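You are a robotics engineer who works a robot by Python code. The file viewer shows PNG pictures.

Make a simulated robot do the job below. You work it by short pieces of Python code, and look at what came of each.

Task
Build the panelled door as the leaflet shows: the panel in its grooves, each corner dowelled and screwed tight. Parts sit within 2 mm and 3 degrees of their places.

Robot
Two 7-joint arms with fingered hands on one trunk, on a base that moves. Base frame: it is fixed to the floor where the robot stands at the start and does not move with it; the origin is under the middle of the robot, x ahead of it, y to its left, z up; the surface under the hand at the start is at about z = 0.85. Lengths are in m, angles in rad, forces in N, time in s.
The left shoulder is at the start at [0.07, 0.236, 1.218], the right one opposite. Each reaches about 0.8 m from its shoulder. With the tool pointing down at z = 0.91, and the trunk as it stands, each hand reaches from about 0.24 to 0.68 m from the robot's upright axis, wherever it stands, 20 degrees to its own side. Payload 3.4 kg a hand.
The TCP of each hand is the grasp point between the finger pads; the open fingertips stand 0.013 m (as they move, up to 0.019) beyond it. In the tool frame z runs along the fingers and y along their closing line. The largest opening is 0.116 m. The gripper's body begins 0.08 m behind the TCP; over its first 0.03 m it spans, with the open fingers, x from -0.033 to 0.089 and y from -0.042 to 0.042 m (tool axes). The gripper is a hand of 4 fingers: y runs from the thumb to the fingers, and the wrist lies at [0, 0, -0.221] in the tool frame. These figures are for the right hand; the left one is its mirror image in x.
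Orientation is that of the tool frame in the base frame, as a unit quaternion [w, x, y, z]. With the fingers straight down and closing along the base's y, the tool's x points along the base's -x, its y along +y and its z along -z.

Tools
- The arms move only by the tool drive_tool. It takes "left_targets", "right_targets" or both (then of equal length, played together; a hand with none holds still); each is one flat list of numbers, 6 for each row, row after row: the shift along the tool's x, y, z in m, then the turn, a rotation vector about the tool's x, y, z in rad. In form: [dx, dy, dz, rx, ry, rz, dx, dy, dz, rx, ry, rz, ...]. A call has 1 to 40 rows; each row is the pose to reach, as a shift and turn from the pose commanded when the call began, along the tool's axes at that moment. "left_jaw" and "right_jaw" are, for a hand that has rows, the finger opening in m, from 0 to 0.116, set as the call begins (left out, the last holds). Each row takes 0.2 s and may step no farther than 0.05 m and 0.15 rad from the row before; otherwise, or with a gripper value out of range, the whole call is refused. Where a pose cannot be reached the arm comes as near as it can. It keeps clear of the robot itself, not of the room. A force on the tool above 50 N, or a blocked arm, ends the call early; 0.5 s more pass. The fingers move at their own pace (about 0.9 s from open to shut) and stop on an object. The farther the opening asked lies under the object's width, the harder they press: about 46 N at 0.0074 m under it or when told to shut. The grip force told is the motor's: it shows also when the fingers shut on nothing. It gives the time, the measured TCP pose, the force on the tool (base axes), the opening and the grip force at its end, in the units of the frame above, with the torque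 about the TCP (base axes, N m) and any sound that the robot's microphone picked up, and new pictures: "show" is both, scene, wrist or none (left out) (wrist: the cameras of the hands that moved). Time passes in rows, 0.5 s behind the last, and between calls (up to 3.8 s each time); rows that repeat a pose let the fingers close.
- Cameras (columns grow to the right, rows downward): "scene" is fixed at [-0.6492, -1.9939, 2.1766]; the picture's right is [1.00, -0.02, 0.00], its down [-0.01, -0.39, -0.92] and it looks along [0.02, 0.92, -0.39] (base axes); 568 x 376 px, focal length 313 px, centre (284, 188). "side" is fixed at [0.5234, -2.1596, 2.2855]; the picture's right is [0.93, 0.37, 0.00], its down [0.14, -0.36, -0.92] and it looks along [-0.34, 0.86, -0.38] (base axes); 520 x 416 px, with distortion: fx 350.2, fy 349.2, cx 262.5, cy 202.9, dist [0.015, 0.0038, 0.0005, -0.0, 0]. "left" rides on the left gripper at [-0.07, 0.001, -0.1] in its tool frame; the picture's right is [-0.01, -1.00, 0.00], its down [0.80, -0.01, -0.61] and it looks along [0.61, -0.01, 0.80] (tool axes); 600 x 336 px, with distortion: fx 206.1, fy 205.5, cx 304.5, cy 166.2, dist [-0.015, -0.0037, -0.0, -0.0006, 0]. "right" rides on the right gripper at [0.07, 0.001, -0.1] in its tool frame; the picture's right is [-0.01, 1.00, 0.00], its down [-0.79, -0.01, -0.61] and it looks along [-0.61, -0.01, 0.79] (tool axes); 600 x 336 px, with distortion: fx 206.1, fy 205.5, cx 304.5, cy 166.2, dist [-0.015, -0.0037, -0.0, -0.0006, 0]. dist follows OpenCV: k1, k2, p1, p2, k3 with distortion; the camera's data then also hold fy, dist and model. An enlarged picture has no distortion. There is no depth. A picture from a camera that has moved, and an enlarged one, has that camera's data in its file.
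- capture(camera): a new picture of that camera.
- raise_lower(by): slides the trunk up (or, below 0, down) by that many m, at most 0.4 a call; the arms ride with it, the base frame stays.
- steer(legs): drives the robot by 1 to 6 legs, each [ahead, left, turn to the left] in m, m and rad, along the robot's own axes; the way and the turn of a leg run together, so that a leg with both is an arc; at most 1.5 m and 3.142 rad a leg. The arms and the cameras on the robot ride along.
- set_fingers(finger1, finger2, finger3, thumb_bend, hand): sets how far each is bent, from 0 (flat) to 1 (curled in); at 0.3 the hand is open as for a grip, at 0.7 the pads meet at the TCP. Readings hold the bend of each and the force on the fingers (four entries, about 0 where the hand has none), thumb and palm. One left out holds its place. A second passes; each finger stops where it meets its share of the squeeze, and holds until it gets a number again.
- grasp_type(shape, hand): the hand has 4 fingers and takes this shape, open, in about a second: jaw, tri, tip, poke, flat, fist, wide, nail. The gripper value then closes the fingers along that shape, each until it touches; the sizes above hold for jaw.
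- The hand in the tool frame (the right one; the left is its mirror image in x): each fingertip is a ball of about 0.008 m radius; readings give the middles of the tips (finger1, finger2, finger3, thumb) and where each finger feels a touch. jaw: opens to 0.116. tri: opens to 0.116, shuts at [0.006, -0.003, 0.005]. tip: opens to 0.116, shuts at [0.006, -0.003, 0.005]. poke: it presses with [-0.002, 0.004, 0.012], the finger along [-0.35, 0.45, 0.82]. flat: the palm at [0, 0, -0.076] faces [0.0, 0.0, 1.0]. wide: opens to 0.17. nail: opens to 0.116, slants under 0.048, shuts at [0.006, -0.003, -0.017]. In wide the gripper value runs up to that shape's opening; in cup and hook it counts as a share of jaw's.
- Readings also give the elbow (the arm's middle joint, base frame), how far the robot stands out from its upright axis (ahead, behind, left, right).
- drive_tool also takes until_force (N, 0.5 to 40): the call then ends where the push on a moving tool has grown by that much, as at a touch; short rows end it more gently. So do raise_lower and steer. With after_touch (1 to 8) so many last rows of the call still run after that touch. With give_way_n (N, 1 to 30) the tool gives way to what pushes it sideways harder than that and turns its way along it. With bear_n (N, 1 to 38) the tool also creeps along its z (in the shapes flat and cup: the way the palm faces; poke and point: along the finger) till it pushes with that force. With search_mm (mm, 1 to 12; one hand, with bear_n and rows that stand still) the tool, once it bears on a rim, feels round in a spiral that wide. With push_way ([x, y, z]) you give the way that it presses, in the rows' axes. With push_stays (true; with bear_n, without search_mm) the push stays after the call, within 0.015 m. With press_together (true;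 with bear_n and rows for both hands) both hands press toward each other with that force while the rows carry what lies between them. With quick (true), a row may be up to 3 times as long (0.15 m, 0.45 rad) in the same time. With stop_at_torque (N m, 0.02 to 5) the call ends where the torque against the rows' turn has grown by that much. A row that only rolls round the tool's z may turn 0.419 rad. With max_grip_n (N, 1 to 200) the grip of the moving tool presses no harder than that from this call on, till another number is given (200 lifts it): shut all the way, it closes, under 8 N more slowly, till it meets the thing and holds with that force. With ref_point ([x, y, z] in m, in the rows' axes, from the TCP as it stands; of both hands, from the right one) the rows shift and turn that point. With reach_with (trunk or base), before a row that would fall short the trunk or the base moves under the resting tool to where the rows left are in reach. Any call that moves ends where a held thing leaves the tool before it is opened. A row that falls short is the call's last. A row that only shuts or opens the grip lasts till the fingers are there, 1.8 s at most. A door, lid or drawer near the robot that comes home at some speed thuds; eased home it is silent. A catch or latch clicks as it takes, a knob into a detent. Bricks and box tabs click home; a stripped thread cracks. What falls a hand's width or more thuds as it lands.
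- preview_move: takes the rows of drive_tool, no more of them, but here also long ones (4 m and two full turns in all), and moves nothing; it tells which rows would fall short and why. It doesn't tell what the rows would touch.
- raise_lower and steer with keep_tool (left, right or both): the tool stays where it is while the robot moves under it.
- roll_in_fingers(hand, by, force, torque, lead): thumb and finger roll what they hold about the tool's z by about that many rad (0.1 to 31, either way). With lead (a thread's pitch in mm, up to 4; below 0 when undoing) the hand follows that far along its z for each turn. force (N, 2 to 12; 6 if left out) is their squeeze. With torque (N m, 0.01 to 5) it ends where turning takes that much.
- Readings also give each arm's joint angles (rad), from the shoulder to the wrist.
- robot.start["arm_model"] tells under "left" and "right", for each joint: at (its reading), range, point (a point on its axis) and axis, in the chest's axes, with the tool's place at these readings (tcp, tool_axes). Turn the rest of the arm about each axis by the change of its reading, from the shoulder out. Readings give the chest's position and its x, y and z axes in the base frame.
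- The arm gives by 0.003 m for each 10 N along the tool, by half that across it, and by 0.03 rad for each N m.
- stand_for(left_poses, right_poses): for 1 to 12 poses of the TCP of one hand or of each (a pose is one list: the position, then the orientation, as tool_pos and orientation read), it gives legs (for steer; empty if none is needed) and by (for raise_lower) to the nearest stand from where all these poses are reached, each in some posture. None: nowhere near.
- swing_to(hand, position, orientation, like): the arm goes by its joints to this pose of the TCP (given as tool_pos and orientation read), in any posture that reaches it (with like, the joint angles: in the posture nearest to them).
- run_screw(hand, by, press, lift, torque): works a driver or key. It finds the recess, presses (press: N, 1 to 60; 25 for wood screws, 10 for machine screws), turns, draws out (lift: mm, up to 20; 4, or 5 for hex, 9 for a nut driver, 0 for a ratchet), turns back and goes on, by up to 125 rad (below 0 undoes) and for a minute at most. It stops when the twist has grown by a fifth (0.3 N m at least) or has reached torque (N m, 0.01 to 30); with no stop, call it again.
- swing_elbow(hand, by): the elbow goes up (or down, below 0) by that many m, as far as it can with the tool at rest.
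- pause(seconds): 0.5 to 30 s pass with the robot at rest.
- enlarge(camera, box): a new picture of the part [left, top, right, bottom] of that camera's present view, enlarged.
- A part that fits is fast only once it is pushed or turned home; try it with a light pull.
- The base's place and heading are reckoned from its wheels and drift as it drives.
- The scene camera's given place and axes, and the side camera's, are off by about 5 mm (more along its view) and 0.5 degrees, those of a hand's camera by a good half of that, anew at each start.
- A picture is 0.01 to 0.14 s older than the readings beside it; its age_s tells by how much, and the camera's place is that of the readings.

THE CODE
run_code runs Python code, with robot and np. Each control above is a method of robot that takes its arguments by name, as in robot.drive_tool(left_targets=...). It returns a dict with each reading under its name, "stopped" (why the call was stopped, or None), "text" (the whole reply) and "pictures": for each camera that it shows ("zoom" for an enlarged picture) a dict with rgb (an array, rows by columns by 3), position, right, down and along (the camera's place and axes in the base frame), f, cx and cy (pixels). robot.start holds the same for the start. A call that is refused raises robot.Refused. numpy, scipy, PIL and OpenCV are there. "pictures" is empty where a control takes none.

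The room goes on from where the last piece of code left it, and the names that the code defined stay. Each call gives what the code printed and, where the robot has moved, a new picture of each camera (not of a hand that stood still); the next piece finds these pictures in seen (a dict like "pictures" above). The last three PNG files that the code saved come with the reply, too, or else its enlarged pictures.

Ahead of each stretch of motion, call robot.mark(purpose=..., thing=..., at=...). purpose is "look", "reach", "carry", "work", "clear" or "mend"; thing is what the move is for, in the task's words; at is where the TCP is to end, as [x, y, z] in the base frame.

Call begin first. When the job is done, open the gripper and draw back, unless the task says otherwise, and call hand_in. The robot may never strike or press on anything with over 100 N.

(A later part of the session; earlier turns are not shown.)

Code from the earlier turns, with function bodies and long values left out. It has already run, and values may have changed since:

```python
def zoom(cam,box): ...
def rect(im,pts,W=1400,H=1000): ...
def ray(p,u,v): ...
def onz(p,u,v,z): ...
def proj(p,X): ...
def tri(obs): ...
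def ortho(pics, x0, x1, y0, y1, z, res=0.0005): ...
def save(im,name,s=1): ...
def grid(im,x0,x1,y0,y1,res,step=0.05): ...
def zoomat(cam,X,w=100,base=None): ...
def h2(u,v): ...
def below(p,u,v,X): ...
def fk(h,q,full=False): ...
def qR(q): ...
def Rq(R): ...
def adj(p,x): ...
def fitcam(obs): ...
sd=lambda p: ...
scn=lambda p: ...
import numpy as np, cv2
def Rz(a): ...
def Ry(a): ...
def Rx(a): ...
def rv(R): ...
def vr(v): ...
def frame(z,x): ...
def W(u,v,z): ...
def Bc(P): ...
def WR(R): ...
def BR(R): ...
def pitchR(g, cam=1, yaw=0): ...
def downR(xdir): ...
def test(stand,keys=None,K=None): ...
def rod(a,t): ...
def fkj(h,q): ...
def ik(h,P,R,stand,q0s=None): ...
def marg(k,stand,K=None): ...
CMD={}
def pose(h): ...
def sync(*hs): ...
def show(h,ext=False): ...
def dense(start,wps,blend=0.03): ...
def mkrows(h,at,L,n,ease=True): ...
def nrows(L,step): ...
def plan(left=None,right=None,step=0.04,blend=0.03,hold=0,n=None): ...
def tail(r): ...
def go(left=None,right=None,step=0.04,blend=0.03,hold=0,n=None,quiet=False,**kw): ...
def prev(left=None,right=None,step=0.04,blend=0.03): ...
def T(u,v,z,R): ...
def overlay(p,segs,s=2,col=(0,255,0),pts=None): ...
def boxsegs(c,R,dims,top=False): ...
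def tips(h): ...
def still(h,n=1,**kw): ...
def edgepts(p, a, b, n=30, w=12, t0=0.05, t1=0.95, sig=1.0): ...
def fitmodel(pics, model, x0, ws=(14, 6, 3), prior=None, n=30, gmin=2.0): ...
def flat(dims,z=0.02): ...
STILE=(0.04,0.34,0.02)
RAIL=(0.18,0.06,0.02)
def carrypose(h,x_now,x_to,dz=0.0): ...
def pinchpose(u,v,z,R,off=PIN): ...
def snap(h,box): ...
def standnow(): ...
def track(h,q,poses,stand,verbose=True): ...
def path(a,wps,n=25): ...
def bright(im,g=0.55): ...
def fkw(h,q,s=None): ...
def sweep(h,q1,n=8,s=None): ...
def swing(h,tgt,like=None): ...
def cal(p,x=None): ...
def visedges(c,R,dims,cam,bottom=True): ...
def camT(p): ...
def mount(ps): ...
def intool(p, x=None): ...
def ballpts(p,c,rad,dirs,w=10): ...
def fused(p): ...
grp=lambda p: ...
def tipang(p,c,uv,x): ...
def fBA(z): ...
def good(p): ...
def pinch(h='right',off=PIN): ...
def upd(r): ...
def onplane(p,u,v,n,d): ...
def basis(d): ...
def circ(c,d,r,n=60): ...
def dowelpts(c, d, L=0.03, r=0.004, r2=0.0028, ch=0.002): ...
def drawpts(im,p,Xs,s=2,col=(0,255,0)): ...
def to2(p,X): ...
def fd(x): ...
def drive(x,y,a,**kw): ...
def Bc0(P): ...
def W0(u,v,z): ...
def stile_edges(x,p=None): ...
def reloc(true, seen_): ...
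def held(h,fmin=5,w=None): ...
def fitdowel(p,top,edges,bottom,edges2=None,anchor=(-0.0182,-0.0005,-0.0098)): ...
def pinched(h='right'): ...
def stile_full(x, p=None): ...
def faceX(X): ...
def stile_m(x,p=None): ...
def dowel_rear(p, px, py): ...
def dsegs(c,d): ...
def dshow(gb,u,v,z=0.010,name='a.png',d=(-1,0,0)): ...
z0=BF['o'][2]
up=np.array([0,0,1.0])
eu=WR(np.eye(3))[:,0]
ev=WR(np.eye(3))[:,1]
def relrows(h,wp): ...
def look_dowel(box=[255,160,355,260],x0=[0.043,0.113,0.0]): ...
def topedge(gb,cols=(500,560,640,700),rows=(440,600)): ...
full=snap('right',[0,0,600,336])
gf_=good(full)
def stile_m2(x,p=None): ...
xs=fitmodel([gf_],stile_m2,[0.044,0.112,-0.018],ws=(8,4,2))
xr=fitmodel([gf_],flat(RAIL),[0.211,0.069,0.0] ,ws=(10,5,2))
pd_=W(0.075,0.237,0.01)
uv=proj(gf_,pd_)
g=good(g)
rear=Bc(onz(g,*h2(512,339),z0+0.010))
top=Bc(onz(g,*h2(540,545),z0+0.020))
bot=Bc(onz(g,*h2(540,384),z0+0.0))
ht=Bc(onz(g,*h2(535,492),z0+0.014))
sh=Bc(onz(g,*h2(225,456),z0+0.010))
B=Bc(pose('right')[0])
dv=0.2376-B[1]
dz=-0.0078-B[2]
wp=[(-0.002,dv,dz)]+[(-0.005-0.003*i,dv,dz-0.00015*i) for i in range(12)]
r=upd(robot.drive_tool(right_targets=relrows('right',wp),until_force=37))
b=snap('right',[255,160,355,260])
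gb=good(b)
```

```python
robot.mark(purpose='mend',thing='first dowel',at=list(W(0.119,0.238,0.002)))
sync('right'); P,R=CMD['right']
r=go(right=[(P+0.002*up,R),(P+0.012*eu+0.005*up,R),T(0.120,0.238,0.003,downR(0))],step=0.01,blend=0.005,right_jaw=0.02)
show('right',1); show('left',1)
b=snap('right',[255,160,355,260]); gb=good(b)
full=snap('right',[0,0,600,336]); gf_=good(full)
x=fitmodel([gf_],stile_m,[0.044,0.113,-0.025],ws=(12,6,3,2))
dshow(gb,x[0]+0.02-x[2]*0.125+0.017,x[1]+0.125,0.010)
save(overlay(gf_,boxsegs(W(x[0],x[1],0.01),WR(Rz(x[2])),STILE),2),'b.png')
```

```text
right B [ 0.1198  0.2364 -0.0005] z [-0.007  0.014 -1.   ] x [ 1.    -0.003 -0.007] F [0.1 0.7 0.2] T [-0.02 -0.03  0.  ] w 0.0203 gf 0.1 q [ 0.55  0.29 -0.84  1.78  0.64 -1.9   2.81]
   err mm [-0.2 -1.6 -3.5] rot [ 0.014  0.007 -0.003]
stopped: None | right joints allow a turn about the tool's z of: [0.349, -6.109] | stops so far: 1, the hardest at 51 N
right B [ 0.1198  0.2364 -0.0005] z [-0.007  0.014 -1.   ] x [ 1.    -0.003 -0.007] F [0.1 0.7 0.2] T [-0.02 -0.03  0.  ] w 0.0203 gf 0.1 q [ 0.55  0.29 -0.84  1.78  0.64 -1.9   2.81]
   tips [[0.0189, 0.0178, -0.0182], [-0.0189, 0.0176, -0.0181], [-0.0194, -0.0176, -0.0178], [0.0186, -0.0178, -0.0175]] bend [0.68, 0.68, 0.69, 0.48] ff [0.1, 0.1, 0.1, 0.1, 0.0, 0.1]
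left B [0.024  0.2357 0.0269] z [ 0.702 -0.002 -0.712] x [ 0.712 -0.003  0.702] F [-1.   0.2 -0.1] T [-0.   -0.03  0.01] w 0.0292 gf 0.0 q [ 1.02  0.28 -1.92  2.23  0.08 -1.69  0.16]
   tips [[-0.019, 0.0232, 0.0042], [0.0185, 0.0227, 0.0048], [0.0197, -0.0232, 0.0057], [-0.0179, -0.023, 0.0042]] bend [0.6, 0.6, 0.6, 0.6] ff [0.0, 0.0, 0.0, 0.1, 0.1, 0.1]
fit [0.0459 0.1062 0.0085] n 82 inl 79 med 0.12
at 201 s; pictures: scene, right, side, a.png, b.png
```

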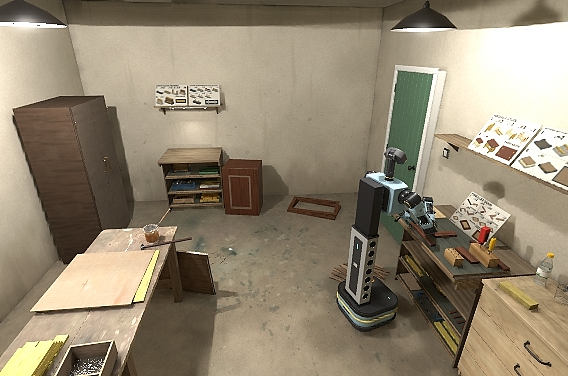

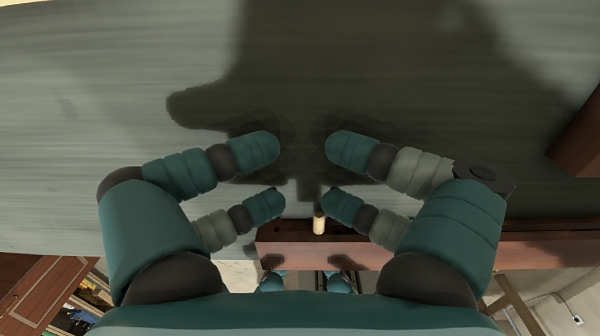

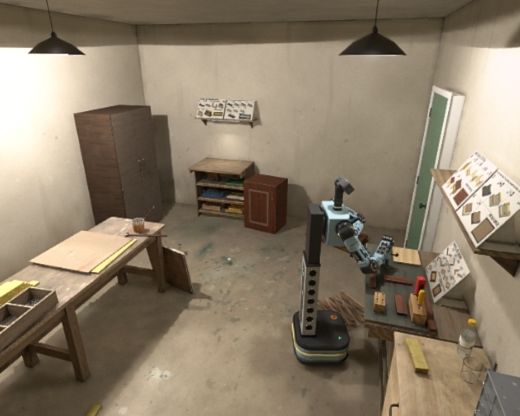

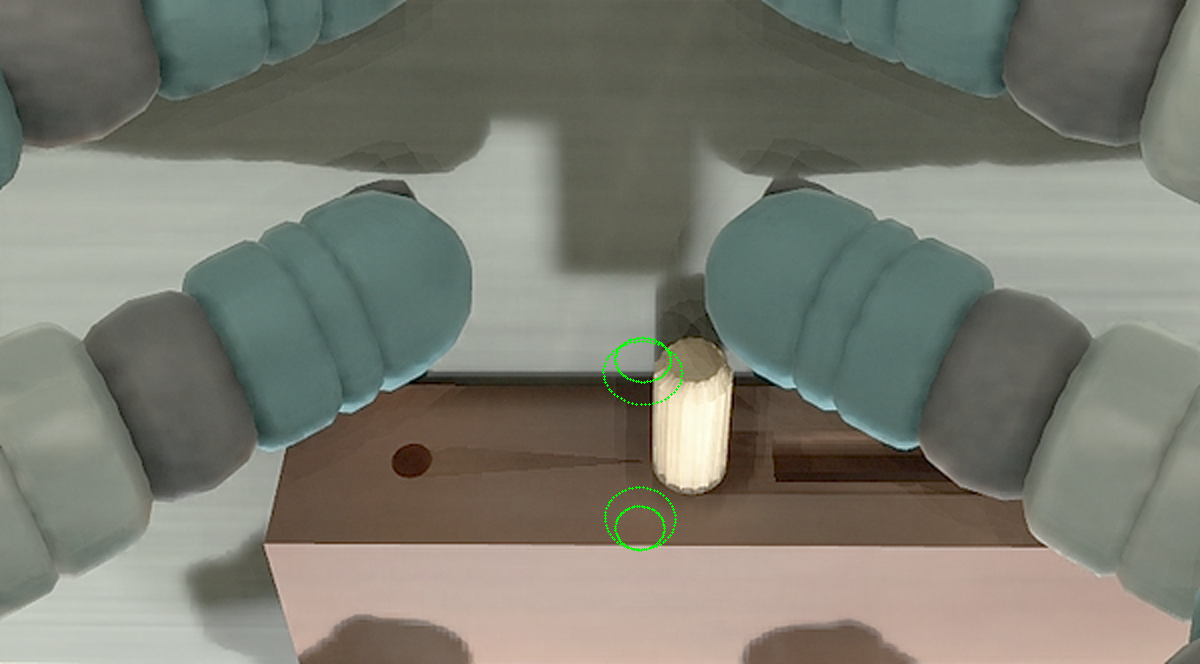

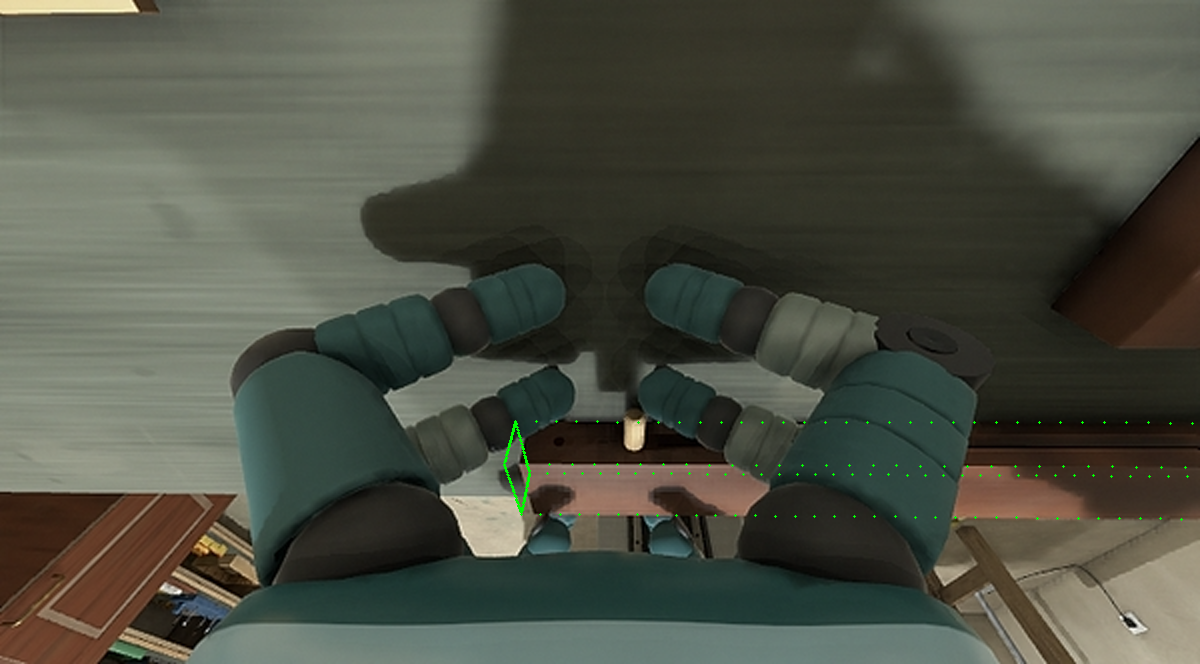

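```python
rear=Bc(onz(gb,*h2(693,360),z0+0.010)); print(rear)
robot.mark(purpose='work',thing='press the first dowel home',at=list(W(0.086,rear[1],-0.0075)))
r=go(right=[T(0.117,rear[1]+0.002,0.001,downR(0)),T(0.1145,rear[1]+0.0003,-0.0055,downR(0))],step=0.005,blend=0.004,right_jaw=0.0,max_grip_n=200)
show('right',1)
b=snap('right',[255,160,355,260]); gb=good(b); dshow(gb,rear[0],rear[1],0.010)
```

```text
[0.0818 0.2262 0.01  ]
right B [ 0.1141  0.2247 -0.0094] z [-0.005  0.014 -1.   ] x [ 1.    -0.003 -0.005] F [-0.8  0.1  0.5] T [-0.02  0.03  0.  ] w 0.0 gf 46.3 q [ 0.51  0.33 -0.84  1.82  0.63 -1.88  2.8 ]
   err mm [-0.4 -1.8 -3.9] rot [ 0.014  0.005 -0.003]
stopped: None | right joints allow a turn about the tool's z of: [0.524, -6.109] | stops so far: 1, the hardest at 51 N
right B [ 0.1141  0.2247 -0.0094] z [-0.005  0.014 -1.   ] x [ 1.    -0.003 -0.005] F [-0.8  0.1  0.5] T [-0.02  0.03  0.  ] w 0.0 gf 46.3 q [ 0.51  0.33 -0.84  1.82  0.63 -1.88  2.8 ]
   tips [[0.0189, 0.0051, -0.0183], [-0.0189, 0.0051, -0.0185], [-0.0191, -0.0038, -0.0191], [0.0191, -0.0025, -0.0197]] bend [0.77, 0.77, 0.78, 0.57] ff [0.0, 0.0, 0.0, 0.1, 0.1, 0.0]
at 203 s; pictures: scene, right, side, a.png
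```

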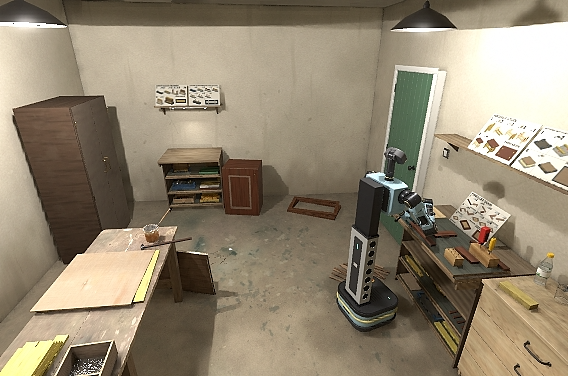

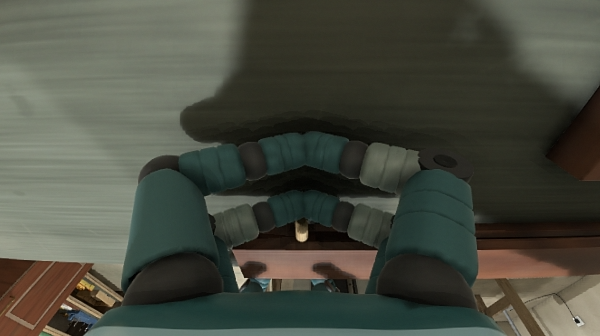

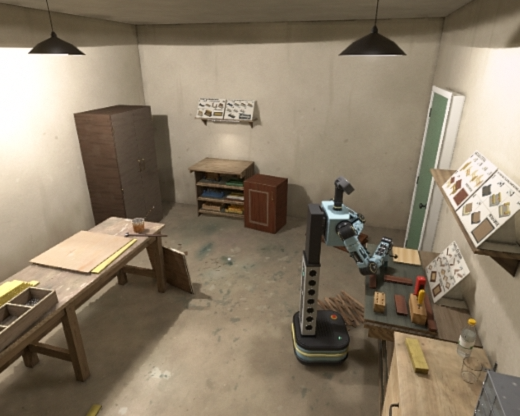

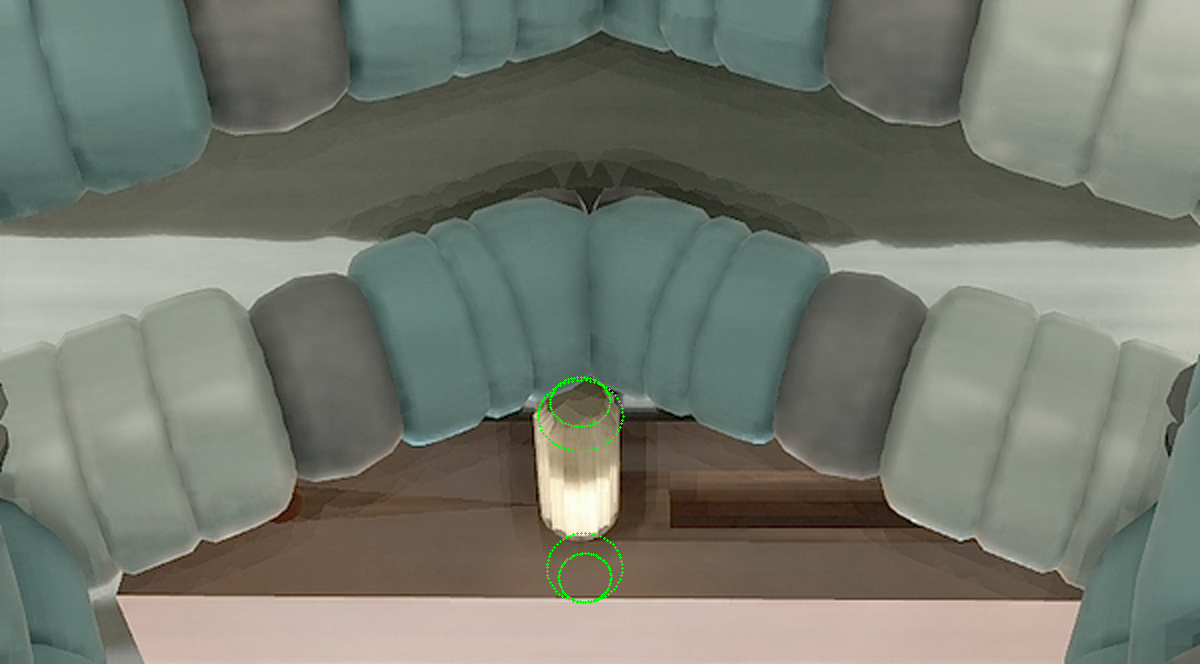

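```python
sync('right')
wp=[(-0.002,0.0011,0.0003)]+[(-0.005-0.003*i,0.0011,0.0003) for i in range(11)]
r=upd(robot.drive_tool(right_targets=relrows('right',wp),until_force=36)); sync('right'); show('right',1); show('left',1); print(tail(r))
b=snap('right',[255,160,355,260]); gb=good(b); save(bright(gb),'a.png',2)
te=topedge(gb,cols=(420,480,720,780),rows=(420,540)); print(te); print('gap ball centre - face',pinch('right',np.array([-0.019,0,-0.018]))[0]-te[:,0].mean())
```

```text
right B [ 0.0882  0.2263 -0.0053] z [-0.011  0.017 -1.   ] x [ 1.    -0.007 -0.011] F [31.3 -3.5  7.1] T [0.01 0.52 0.09] w 0.0 gf 27.2 q [ 0.47  0.33 -0.86  1.9   0.62 -1.91  2.87]
   tips [[0.0192, 0.0049, -0.0171], [-0.0189, 0.0051, -0.0185], [-0.0191, -0.0038, -0.0191], [0.019, -0.0045, -0.0206]] bend [0.77, 0.77, 0.78, 0.57] ff [0.0, 0.1, 0.0, 0.0, 0.0, 0.1]
left B [0.0112 0.2359 0.0261] z [ 0.687 -0.005 -0.727] x [ 0.727 -0.009  0.687] F [-28.1   3.4   1.6] T [ 0.01  0.58 -0.04] w 0.03 gf 0.1 q [ 1.01  0.28 -1.92  2.26  0.1  -1.7   0.16]
   tips [[-0.0185, 0.0224, 0.0038], [0.0185, 0.0227, 0.0048], [0.0197, -0.0232, 0.0057], [-0.0189, -0.0239, 0.0053]] bend [0.61, 0.6, 0.6, 0.59] ff [15.4, 0.0, 0.0, 0.0, 13.0, 0.0]
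right joints allow a turn about the tool's z of: [0.349, -6.283] | stops so far: 1, the hardest at 51 N
[[0.0537 0.2418 0.02  ]
 [0.0538 0.2363 0.02  ]
 [0.0535 0.2145 0.02  ]
 [0.0535 0.209  0.02  ]]
gap ball centre - face 0.01572785359731981
at 206 s; pictures: scene, right, left, side, a.png
```

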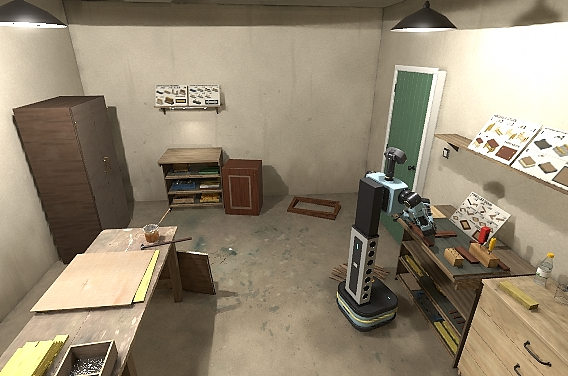

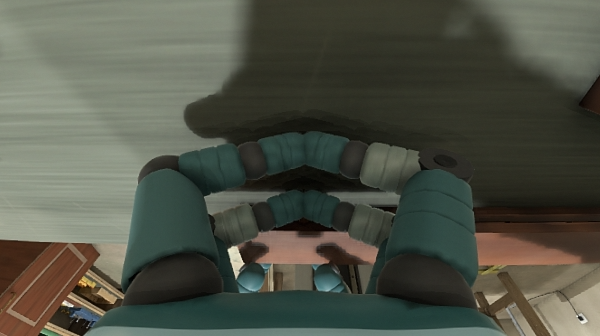

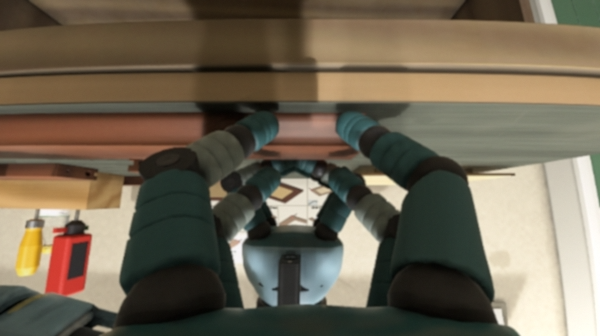

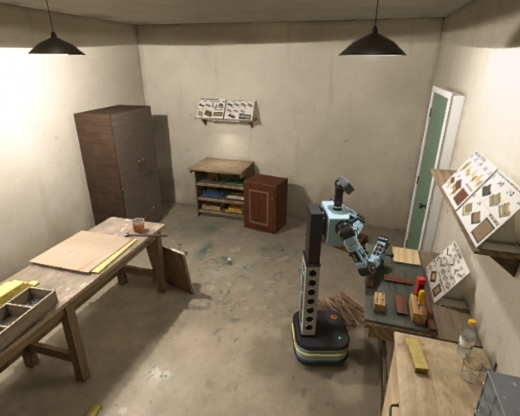

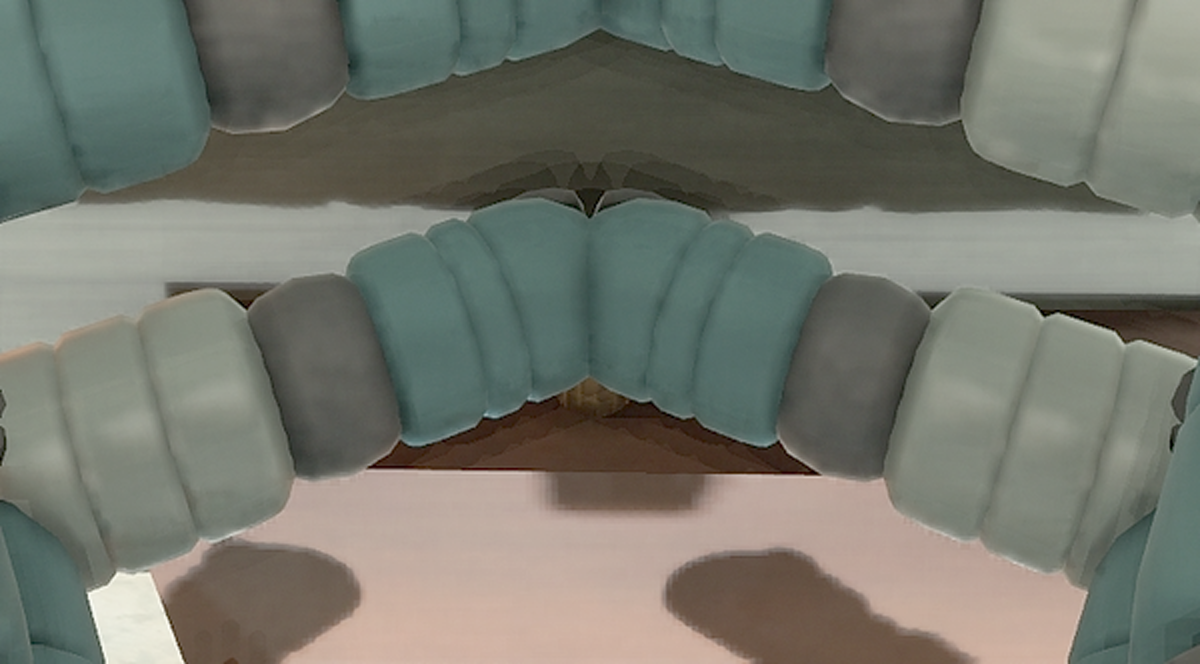

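```python
robot.mark(purpose='reach',thing='first rail',at=list(W(0.213,0.068,0.0155)))
wp=[(0.008,0,0),(0.022,0,0.001),(0.040,-0.004,0.015),(0.058,-0.02,0.04),(0.072,-0.04,0.058)]
r=upd(robot.drive_tool(right_targets=relrows('right',wp))); sync('right')
r=upd(robot.grasp_type(shape='jaw',hand='right')); sync('right'); show('right',1); show('left')
full=snap('right',[0,0,600,336]); gf_=good(full)
xs=fitmodel([gf_],stile_m2,[0.046,0.101,0.0],ws=(12,6,3,2))
xr=fitmodel([gf_],flat(RAIL),[0.214,0.068,0.0] ,ws=(10,5,2))
save(overlay(gf_,boxsegs(W(xs[0],xs[1],0.01),WR(Rz(xs[2])),STILE)+flat(RAIL)(xr),2),'b.png')
pd_=W(0.075,0.226,0.01); uv=proj(gf_,pd_); print(uv)
b=snap('right',[uv[0]-50,uv[1]-30,uv[0]+50,uv[1]+30]); gb=good(b)
dshow(gb,xs[0]+0.02-xs[2]*0.125+0.015,xs[1]+0.125,0.010)
```

```text
right B [0.1532 0.1859 0.048 ] z [-0.013  0.019 -1.   ] x [ 1.    -0.005 -0.013] F [0.3 0.2 0.6] T [-0.   -0.01  0.  ] w 0.1142 gf 0.1 q [ 0.58  0.4  -0.7   1.88  0.75 -2.01  2.73]
   tips [[0.0195, 0.0631, 0.0056], [-0.019, 0.0644, 0.0052], [-0.0199, -0.0623, 0.0064], [0.0193, -0.0636, 0.0042]] bend [0.32, 0.32, 0.32, 0.31] ff [0.1, 0.0, 0.1, 0.0, 0.1, 0.0]
left B [0.022  0.236  0.0268] z [ 0.704  0.001 -0.711] x [ 0.711 -0.002  0.704] F [ 0.1  0.2 -0.6] T [ 0.01 -0.02  0.01] w 0.0293 gf 0.0 q [ 1.02  0.28 -1.92  2.23  0.08 -1.69  0.16]
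fit [ 0.0462  0.1016 -0.0024] n 66 inl 64 med 0.1
fit [ 0.2103  0.0673 -0.0028] n 46 inl 37 med 0.43
[268.2648 194.6024]
at 208 s; pictures: scene, right, left, side, b.png, a.png
```

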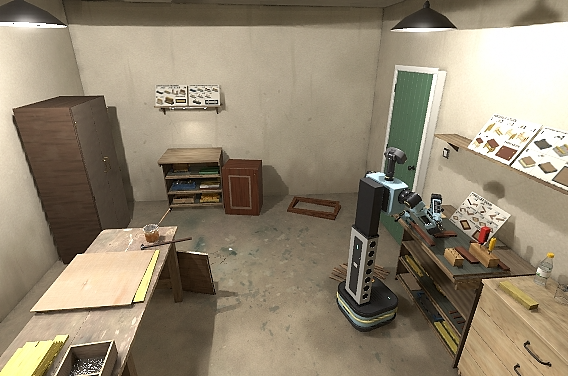

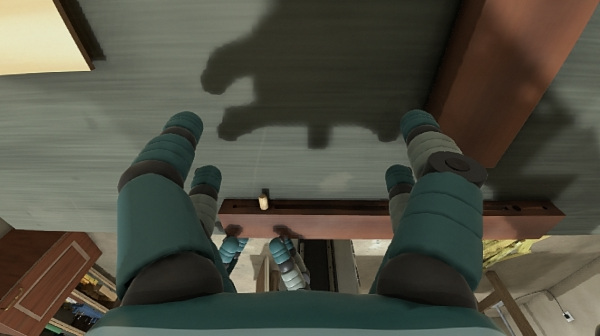

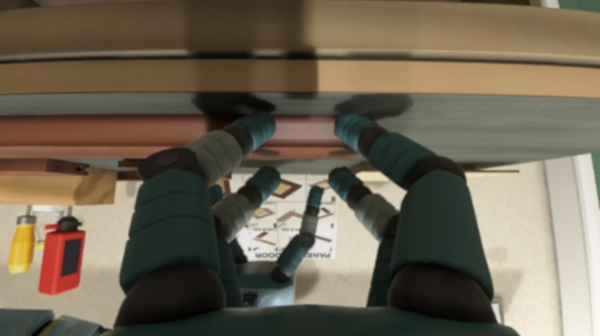

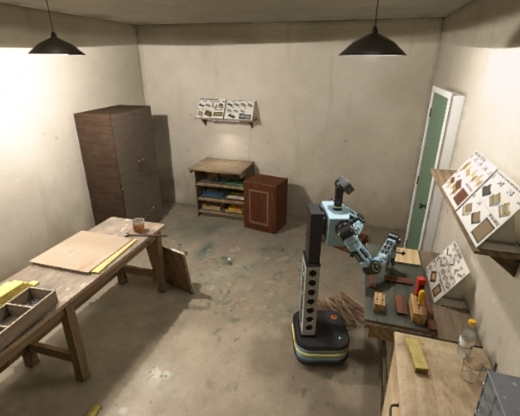

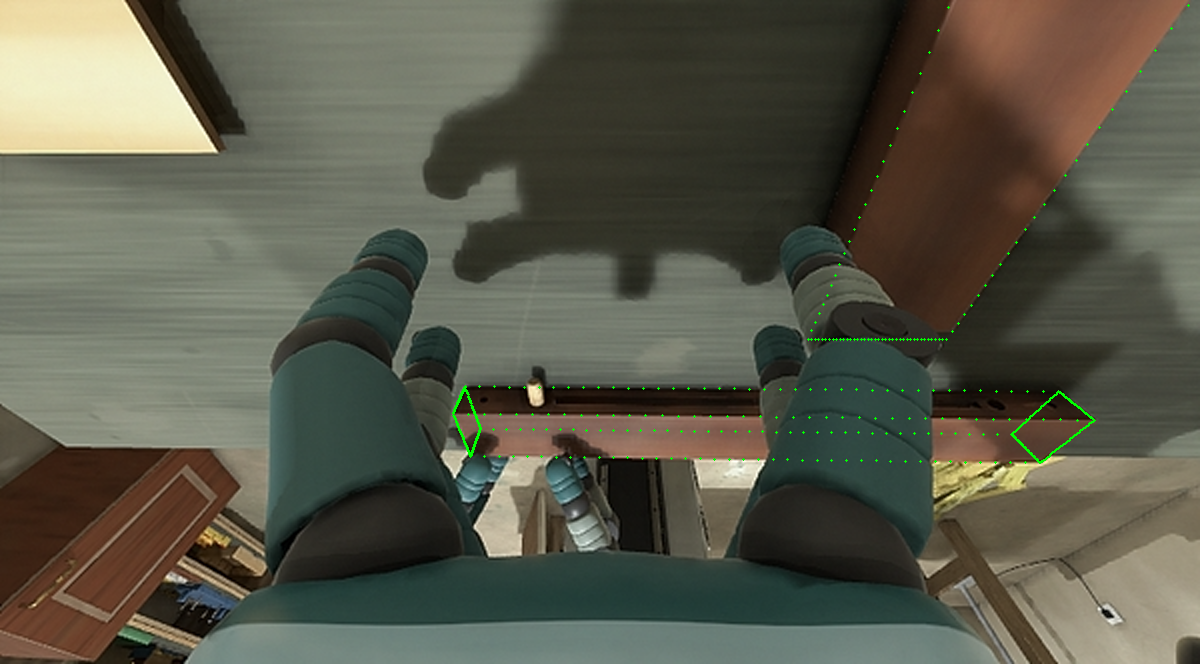

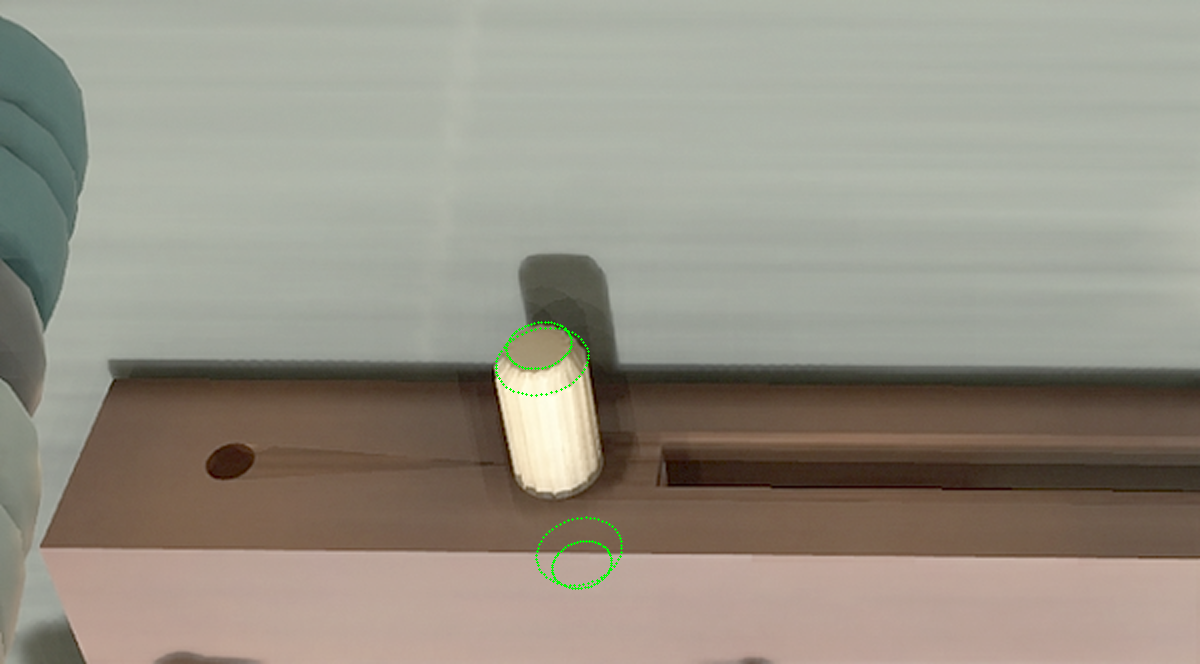

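```python
STA=xs.copy()
r=go(right=[T(0.205,0.085,0.05,downR(0)),T(0.2115,0.068,0.04,downR(0)),T(0.2115,0.068,0.0165,downR(0))],step=0.025,blend=0.015,right_jaw=0.085,max_grip_n=12)
show('right',1)
full=snap('right',[0,0,600,336]); gf_=good(full)
xr=fitmodel([gf_],flat(RAIL),[0.2115,0.068,0.0] ,ws=(10,5,2))
save(overlay(gf_,boxsegs(W(xs[0],xs[1],0.01),WR(Rz(xs[2])),STILE)+flat(RAIL)(xr),2),'b.png')
```

```text
right B [0.209  0.0699 0.0191] z [ 0.006  0.002 -1.   ] x [1.    0.005 0.006] F [ 0.5 -0.4  0.3] T [ 0.01 -0.01 -0.01] w 0.0846 gf 0.0 q [ 0.5   0.72 -0.58  1.83  0.88 -1.82  2.48]
   err mm [-2.5  1.9  2.6] rot [ 0.002 -0.006  0.005]
stopped: None | right joints allow a turn about the tool's z of: [0.698, -5.585] | stops so far: 1, the hardest at 51 N
right B [0.209  0.0699 0.0191] z [ 0.006  0.002 -1.   ] x [1.    0.005 0.006] F [ 0.5 -0.4  0.3] T [ 0.01 -0.01 -0.01] w 0.0846 gf 0.0 q [ 0.5   0.72 -0.58  1.83  0.88 -1.82  2.48]
   tips [[0.0185, 0.0496, 0.0058], [-0.0189, 0.0504, 0.004], [-0.0185, -0.0502, 0.0047], [0.0192, -0.0515, 0.0051]] bend [0.41, 0.41, 0.41, 0.41] ff [0.1, 0.1, 0.1, 0.0, 0.0, 0.0]
fit [ 0.2135  0.0682 -0.0021] n 77 inl 66 med 0.29
at 211 s; pictures: scene, right, side, b.png
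```

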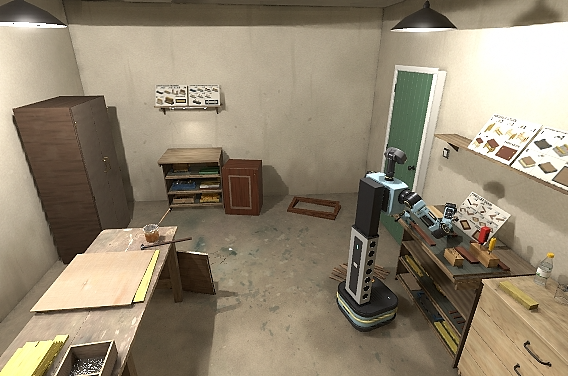

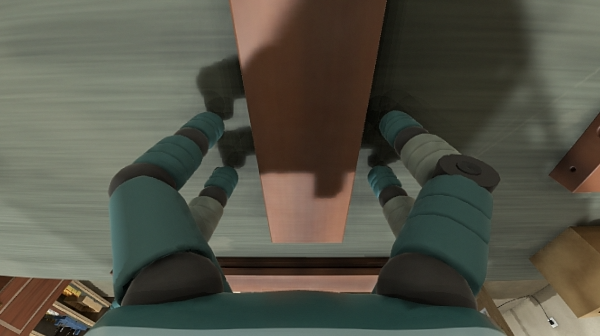

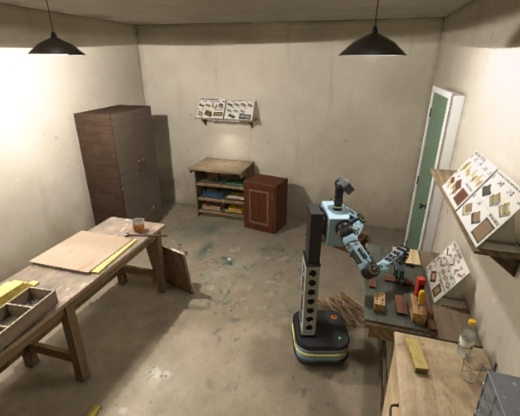

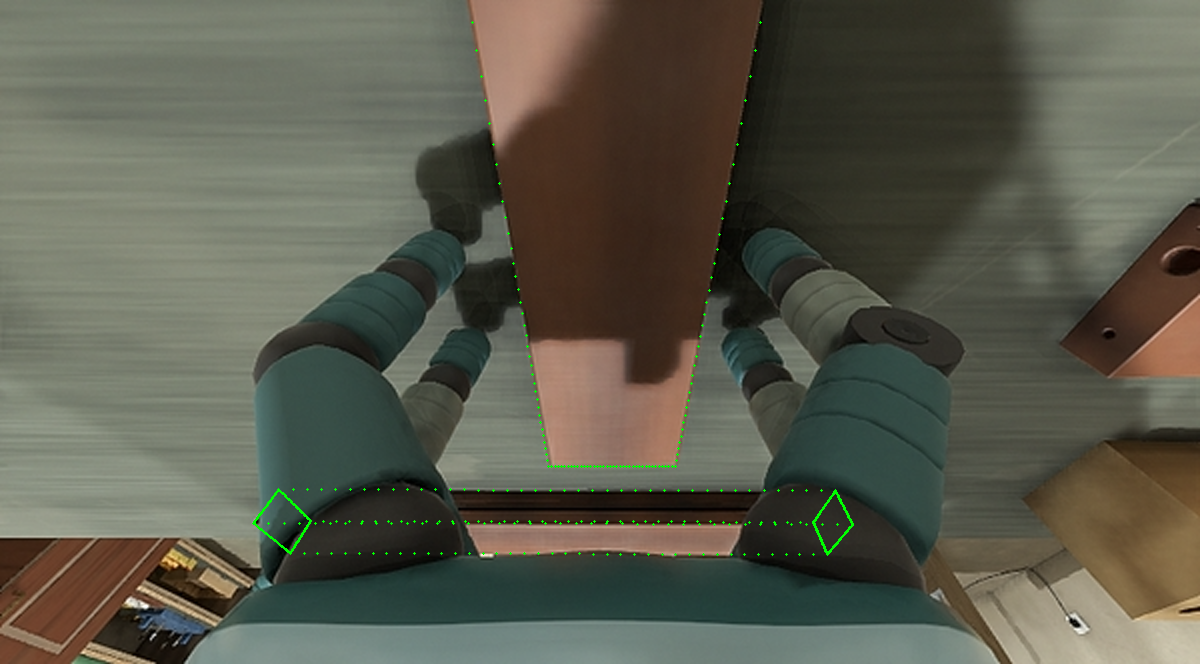

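```python
sync('right')
r=upd(robot.drive_tool(right_targets=relrows('right',[(0.002,-0.0015,-0.0036)]))); sync('right')
r=still('right',3,right_jaw=0.0,max_grip_n=12); sync('right'); held('right',4,0.055)
full=snap('right',[0,0,600,336]); gf_=good(full)
xr=fitmodel([gf_],flat(RAIL),xr,ws=(8,4,2))
P,R=pose('right'); relB=(R.T@(W(xr[0],xr[1],0.01)-P),R.T@WR(Rz(xr[2]))); print(relB)
```

```text
right B [0.2117 0.0686 0.0153] z [ 0.004 -0.    -1.   ] x [1.    0.005 0.004] F [1.2 0.1 0.1] T [-0.03 -0.01  0.01] w 0.0543 gf 11.9 q [ 0.5   0.72 -0.59  1.82  0.88 -1.8   2.48]
   tips [[0.0197, 0.0368, 0.0049], [-0.0187, 0.0362, 0.0051], [-0.019, -0.0344, 0.0039], [0.0194, -0.0346, 0.0042]] bend [0.51, 0.51, 0.51, 0.51] ff [10.3, 10.3, 9.8, 0.1, 10.8, 0.1]
stopped: None | right joints allow a turn about the tool's z of: [0.698, -5.585] | stops so far: 1, the hardest at 51 N
held True [10.3 10.3  9.8 10.8] 0.0543
fit [ 0.215   0.0688 -0.0081] n 62 inl 53 med 0.15
(array([ 0.0033, -0.0002,  0.0053]), array([[ 0.9999,  0.0126,  0.004 ],
       [ 0.0126, -0.9999,  0.0002],
       [ 0.004 , -0.0002, -1.    ]]))
at 214 s; pictures: scene, right, side, 414_zoom.png
```

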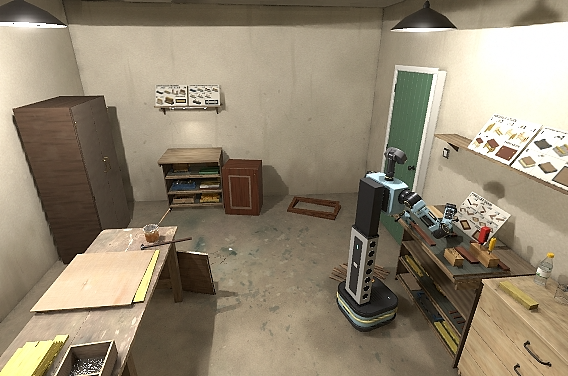

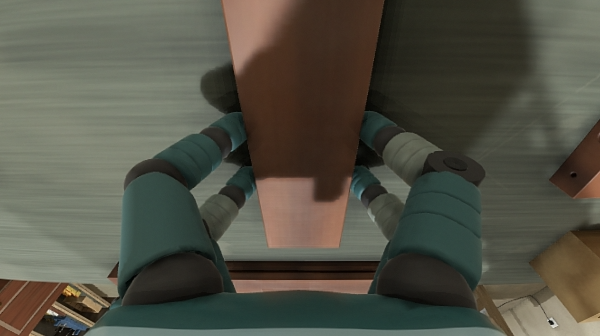

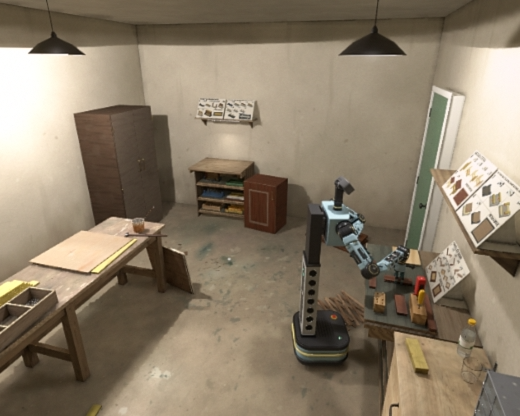

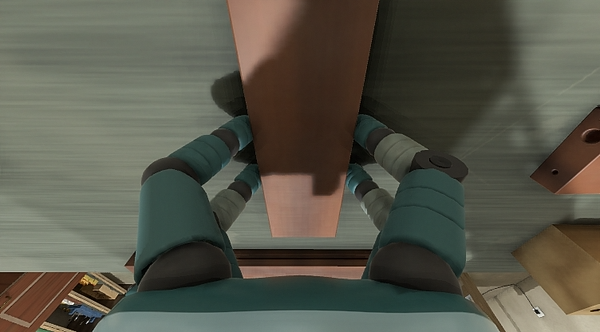

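```python
def toolfor(rel,u,v,z,yaw):
    Rp=WR(Rz(yaw)); R=Rp@rel[1].T; return (W(u,v,z)-R@rel[0],R)
def stile_pt(xs,du,dv): return np.array([xs[0],xs[1]])+Rz(xs[2])[:2,:2]@np.array([du,dv])
c=stile_pt(STA,0.02+0.09+0.021,0.14); print(c)
tg=toolfor(relB,c[0],c[1],0.010,STA[2]); 
robot.mark(purpose='carry',thing='first rail to the dowel',at=list(tg[0]))
P,R=CMD['right']
r=go(right=[(P+0.008*up+0.01*ev,R),(tg[0]+0.008*up+0.008*eu-0.012*ev,tg[1]),(tg[0]+0.0005*up,tg[1])],step=0.025,blend=0.01,hold=1)
show('right',1); held('right',4,0.055)
full=snap('right',[0,0,600,336]); gf_=good(full)
P,R=pose('right'); g0=Bc(P+R@relB[0])
xr=fitmodel([gf_],flat(RAIL),[g0[0],g0[1],0.0],ws=(6,3,2))
save(overlay(gf_,boxsegs(W(xs[0],xs[1],0.01),WR(Rz(xs[2])),STILE)+flat(RAIL)(xr),2),'b.png')
b=snap('right',[240,200,370,290]); gb=good(b); save(overlay(gb,boxsegs(W(xs[0],xs[1],0.01),WR(Rz(xs[2])),STILE)+flat(RAIL)(xr),2),'a.png')
```

```text
[0.1776 0.2412]
right B [0.1768 0.2409 0.0161] z [ 0.006 -0.    -1.   ] x [1.    0.005 0.006] F [ 0.4  0.6 -0.6] T [-0.01  0.02  0.03] w 0.0543 gf 12.4 q [ 0.71  0.27 -0.84  1.59  0.7  -1.86  2.72]
   err mm [ 2.5 -0.1  0.3] rot [-0.    -0.002 -0.006]
stopped: None | right joints allow a turn about the tool's z of: [0.524, -5.934] | stops so far: 1, the hardest at 51 N
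right B [0.1768 0.2409 0.0161] z [ 0.006 -0.    -1.   ] x [1.    0.005 0.006] F [ 0.4  0.6 -0.6] T [-0.01  0.02  0.03] w 0.0543 gf 12.4 q [ 0.71  0.27 -0.84  1.59  0.7  -1.86  2.72]
   tips [[0.0197, 0.0368, 0.0049], [-0.0187, 0.0362, 0.0051], [-0.019, -0.0344, 0.0039], [0.0194, -0.0346, 0.0042]] bend [0.51, 0.51, 0.51, 0.51] ff [10.3, 10.2, 10.2, 0.1, 11.1, 0.0]
held True [10.3 10.2 10.2 11.1] 0.0543
fit [ 0.1789  0.2415 -0.0036] n 80 inl 71 med 0.17
at 217 s; pictures: scene, right, side, b.png, a.png
```

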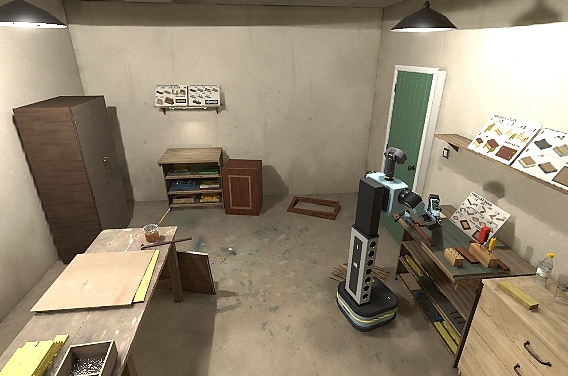

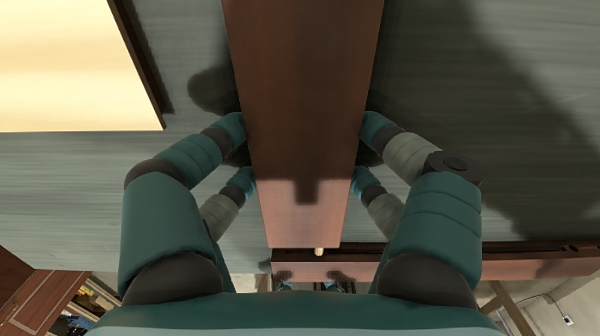

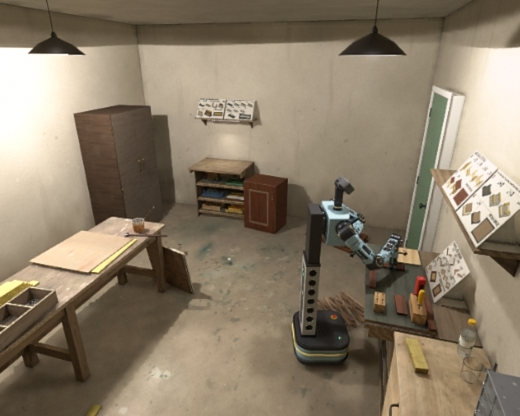

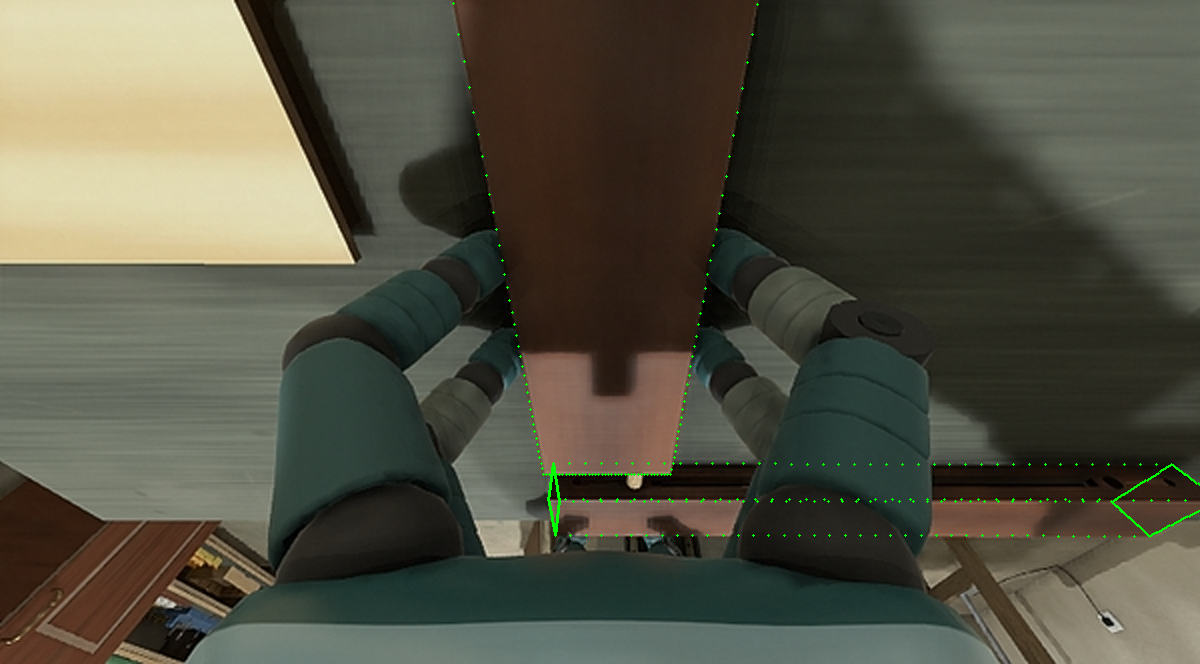

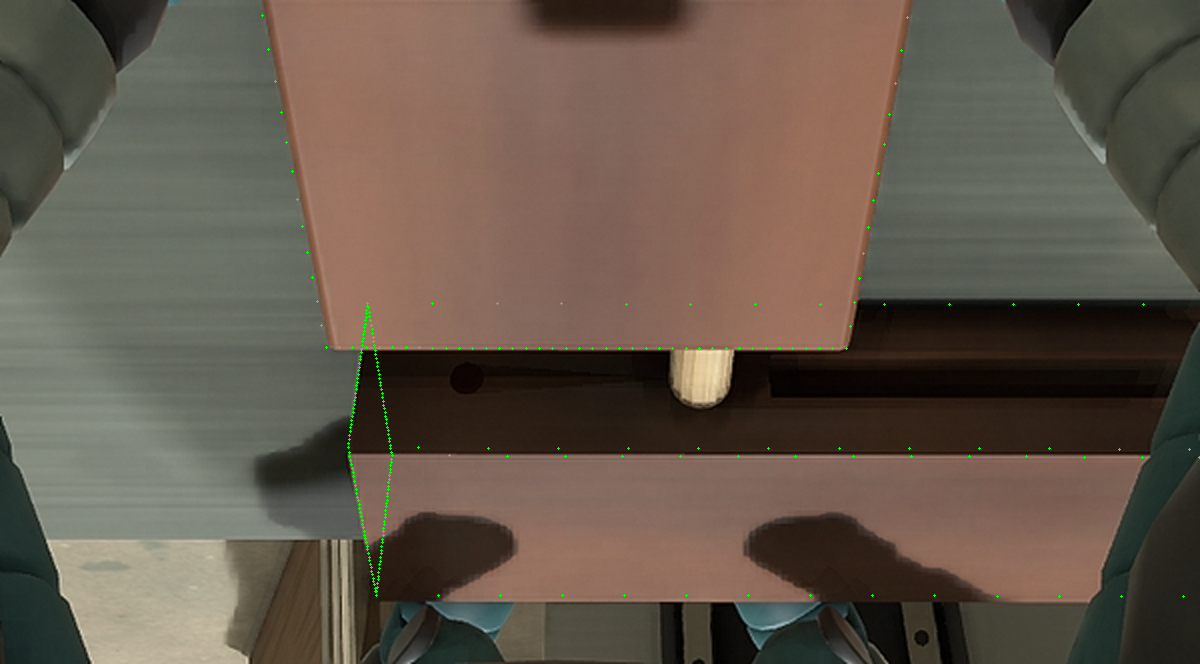

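```python
sync('right')
robot.mark(purpose='work',thing='press the first rail onto the dowel',at=list(W(0.135,0.241,0.0153)))
wp=[(-0.003,0,-0.0008)]+[(-0.007-0.004*i,0,-0.0008) for i in range(12)]
r=upd(robot.drive_tool(right_targets=relrows('right',wp),max_grip_n=20,until_force=36)); sync('right'); show('right',1); show('left',1); print(tail(r))
b=snap('right',[240,200,370,290]); gb=good(b); save(bright(gb,0.8),'a.png',2)
save(zoomat('side',W0(0.1,0.22,0.01),60),'b.png',2)
```

```text
right B [0.1287 0.2399 0.0142] z [ 0.012  0.001 -1.   ] x [1.    0.003 0.012] F [16.5  0.4 -0.9] T [ 0.11 -0.07  0.05] w 0.0534 gf 20.2 q [ 0.61  0.29 -0.87  1.77  0.66 -1.92  2.82]
   tips [[0.0187, 0.0355, 0.0056], [-0.0184, 0.0353, 0.0037], [-0.019, -0.0344, 0.0039], [0.0194, -0.033, 0.0041]] bend [0.51, 0.52, 0.52, 0.51] ff [18.3, 18.0, 16.9, 0.1, 17.9, 0.0]
left B [0.0171 0.2348 0.0256] z [ 0.693  0.    -0.721] x [ 0.721 -0.     0.693] F [-15.7  -0.5   0.2] T [-0.04  0.32  0.1 ] w 0.0308 gf 0.1 q [ 1.01  0.28 -1.92  2.24  0.09 -1.7   0.16]
   tips [[-0.0188, 0.0227, 0.0036], [0.0185, 0.0227, 0.0048], [0.0197, -0.0232, 0.0057], [-0.0176, -0.0238, 0.0051]] bend [0.6, 0.6, 0.6, 0.59] ff [5.9, 0.0, 0.0, 0.1, 10.2, 0.0]
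right joints allow a turn about the tool's z of: [0.349, -6.109] | stops so far: 1, the hardest at 51 N
at 220 s; pictures: scene, right, left, side, a.png, b.png
```

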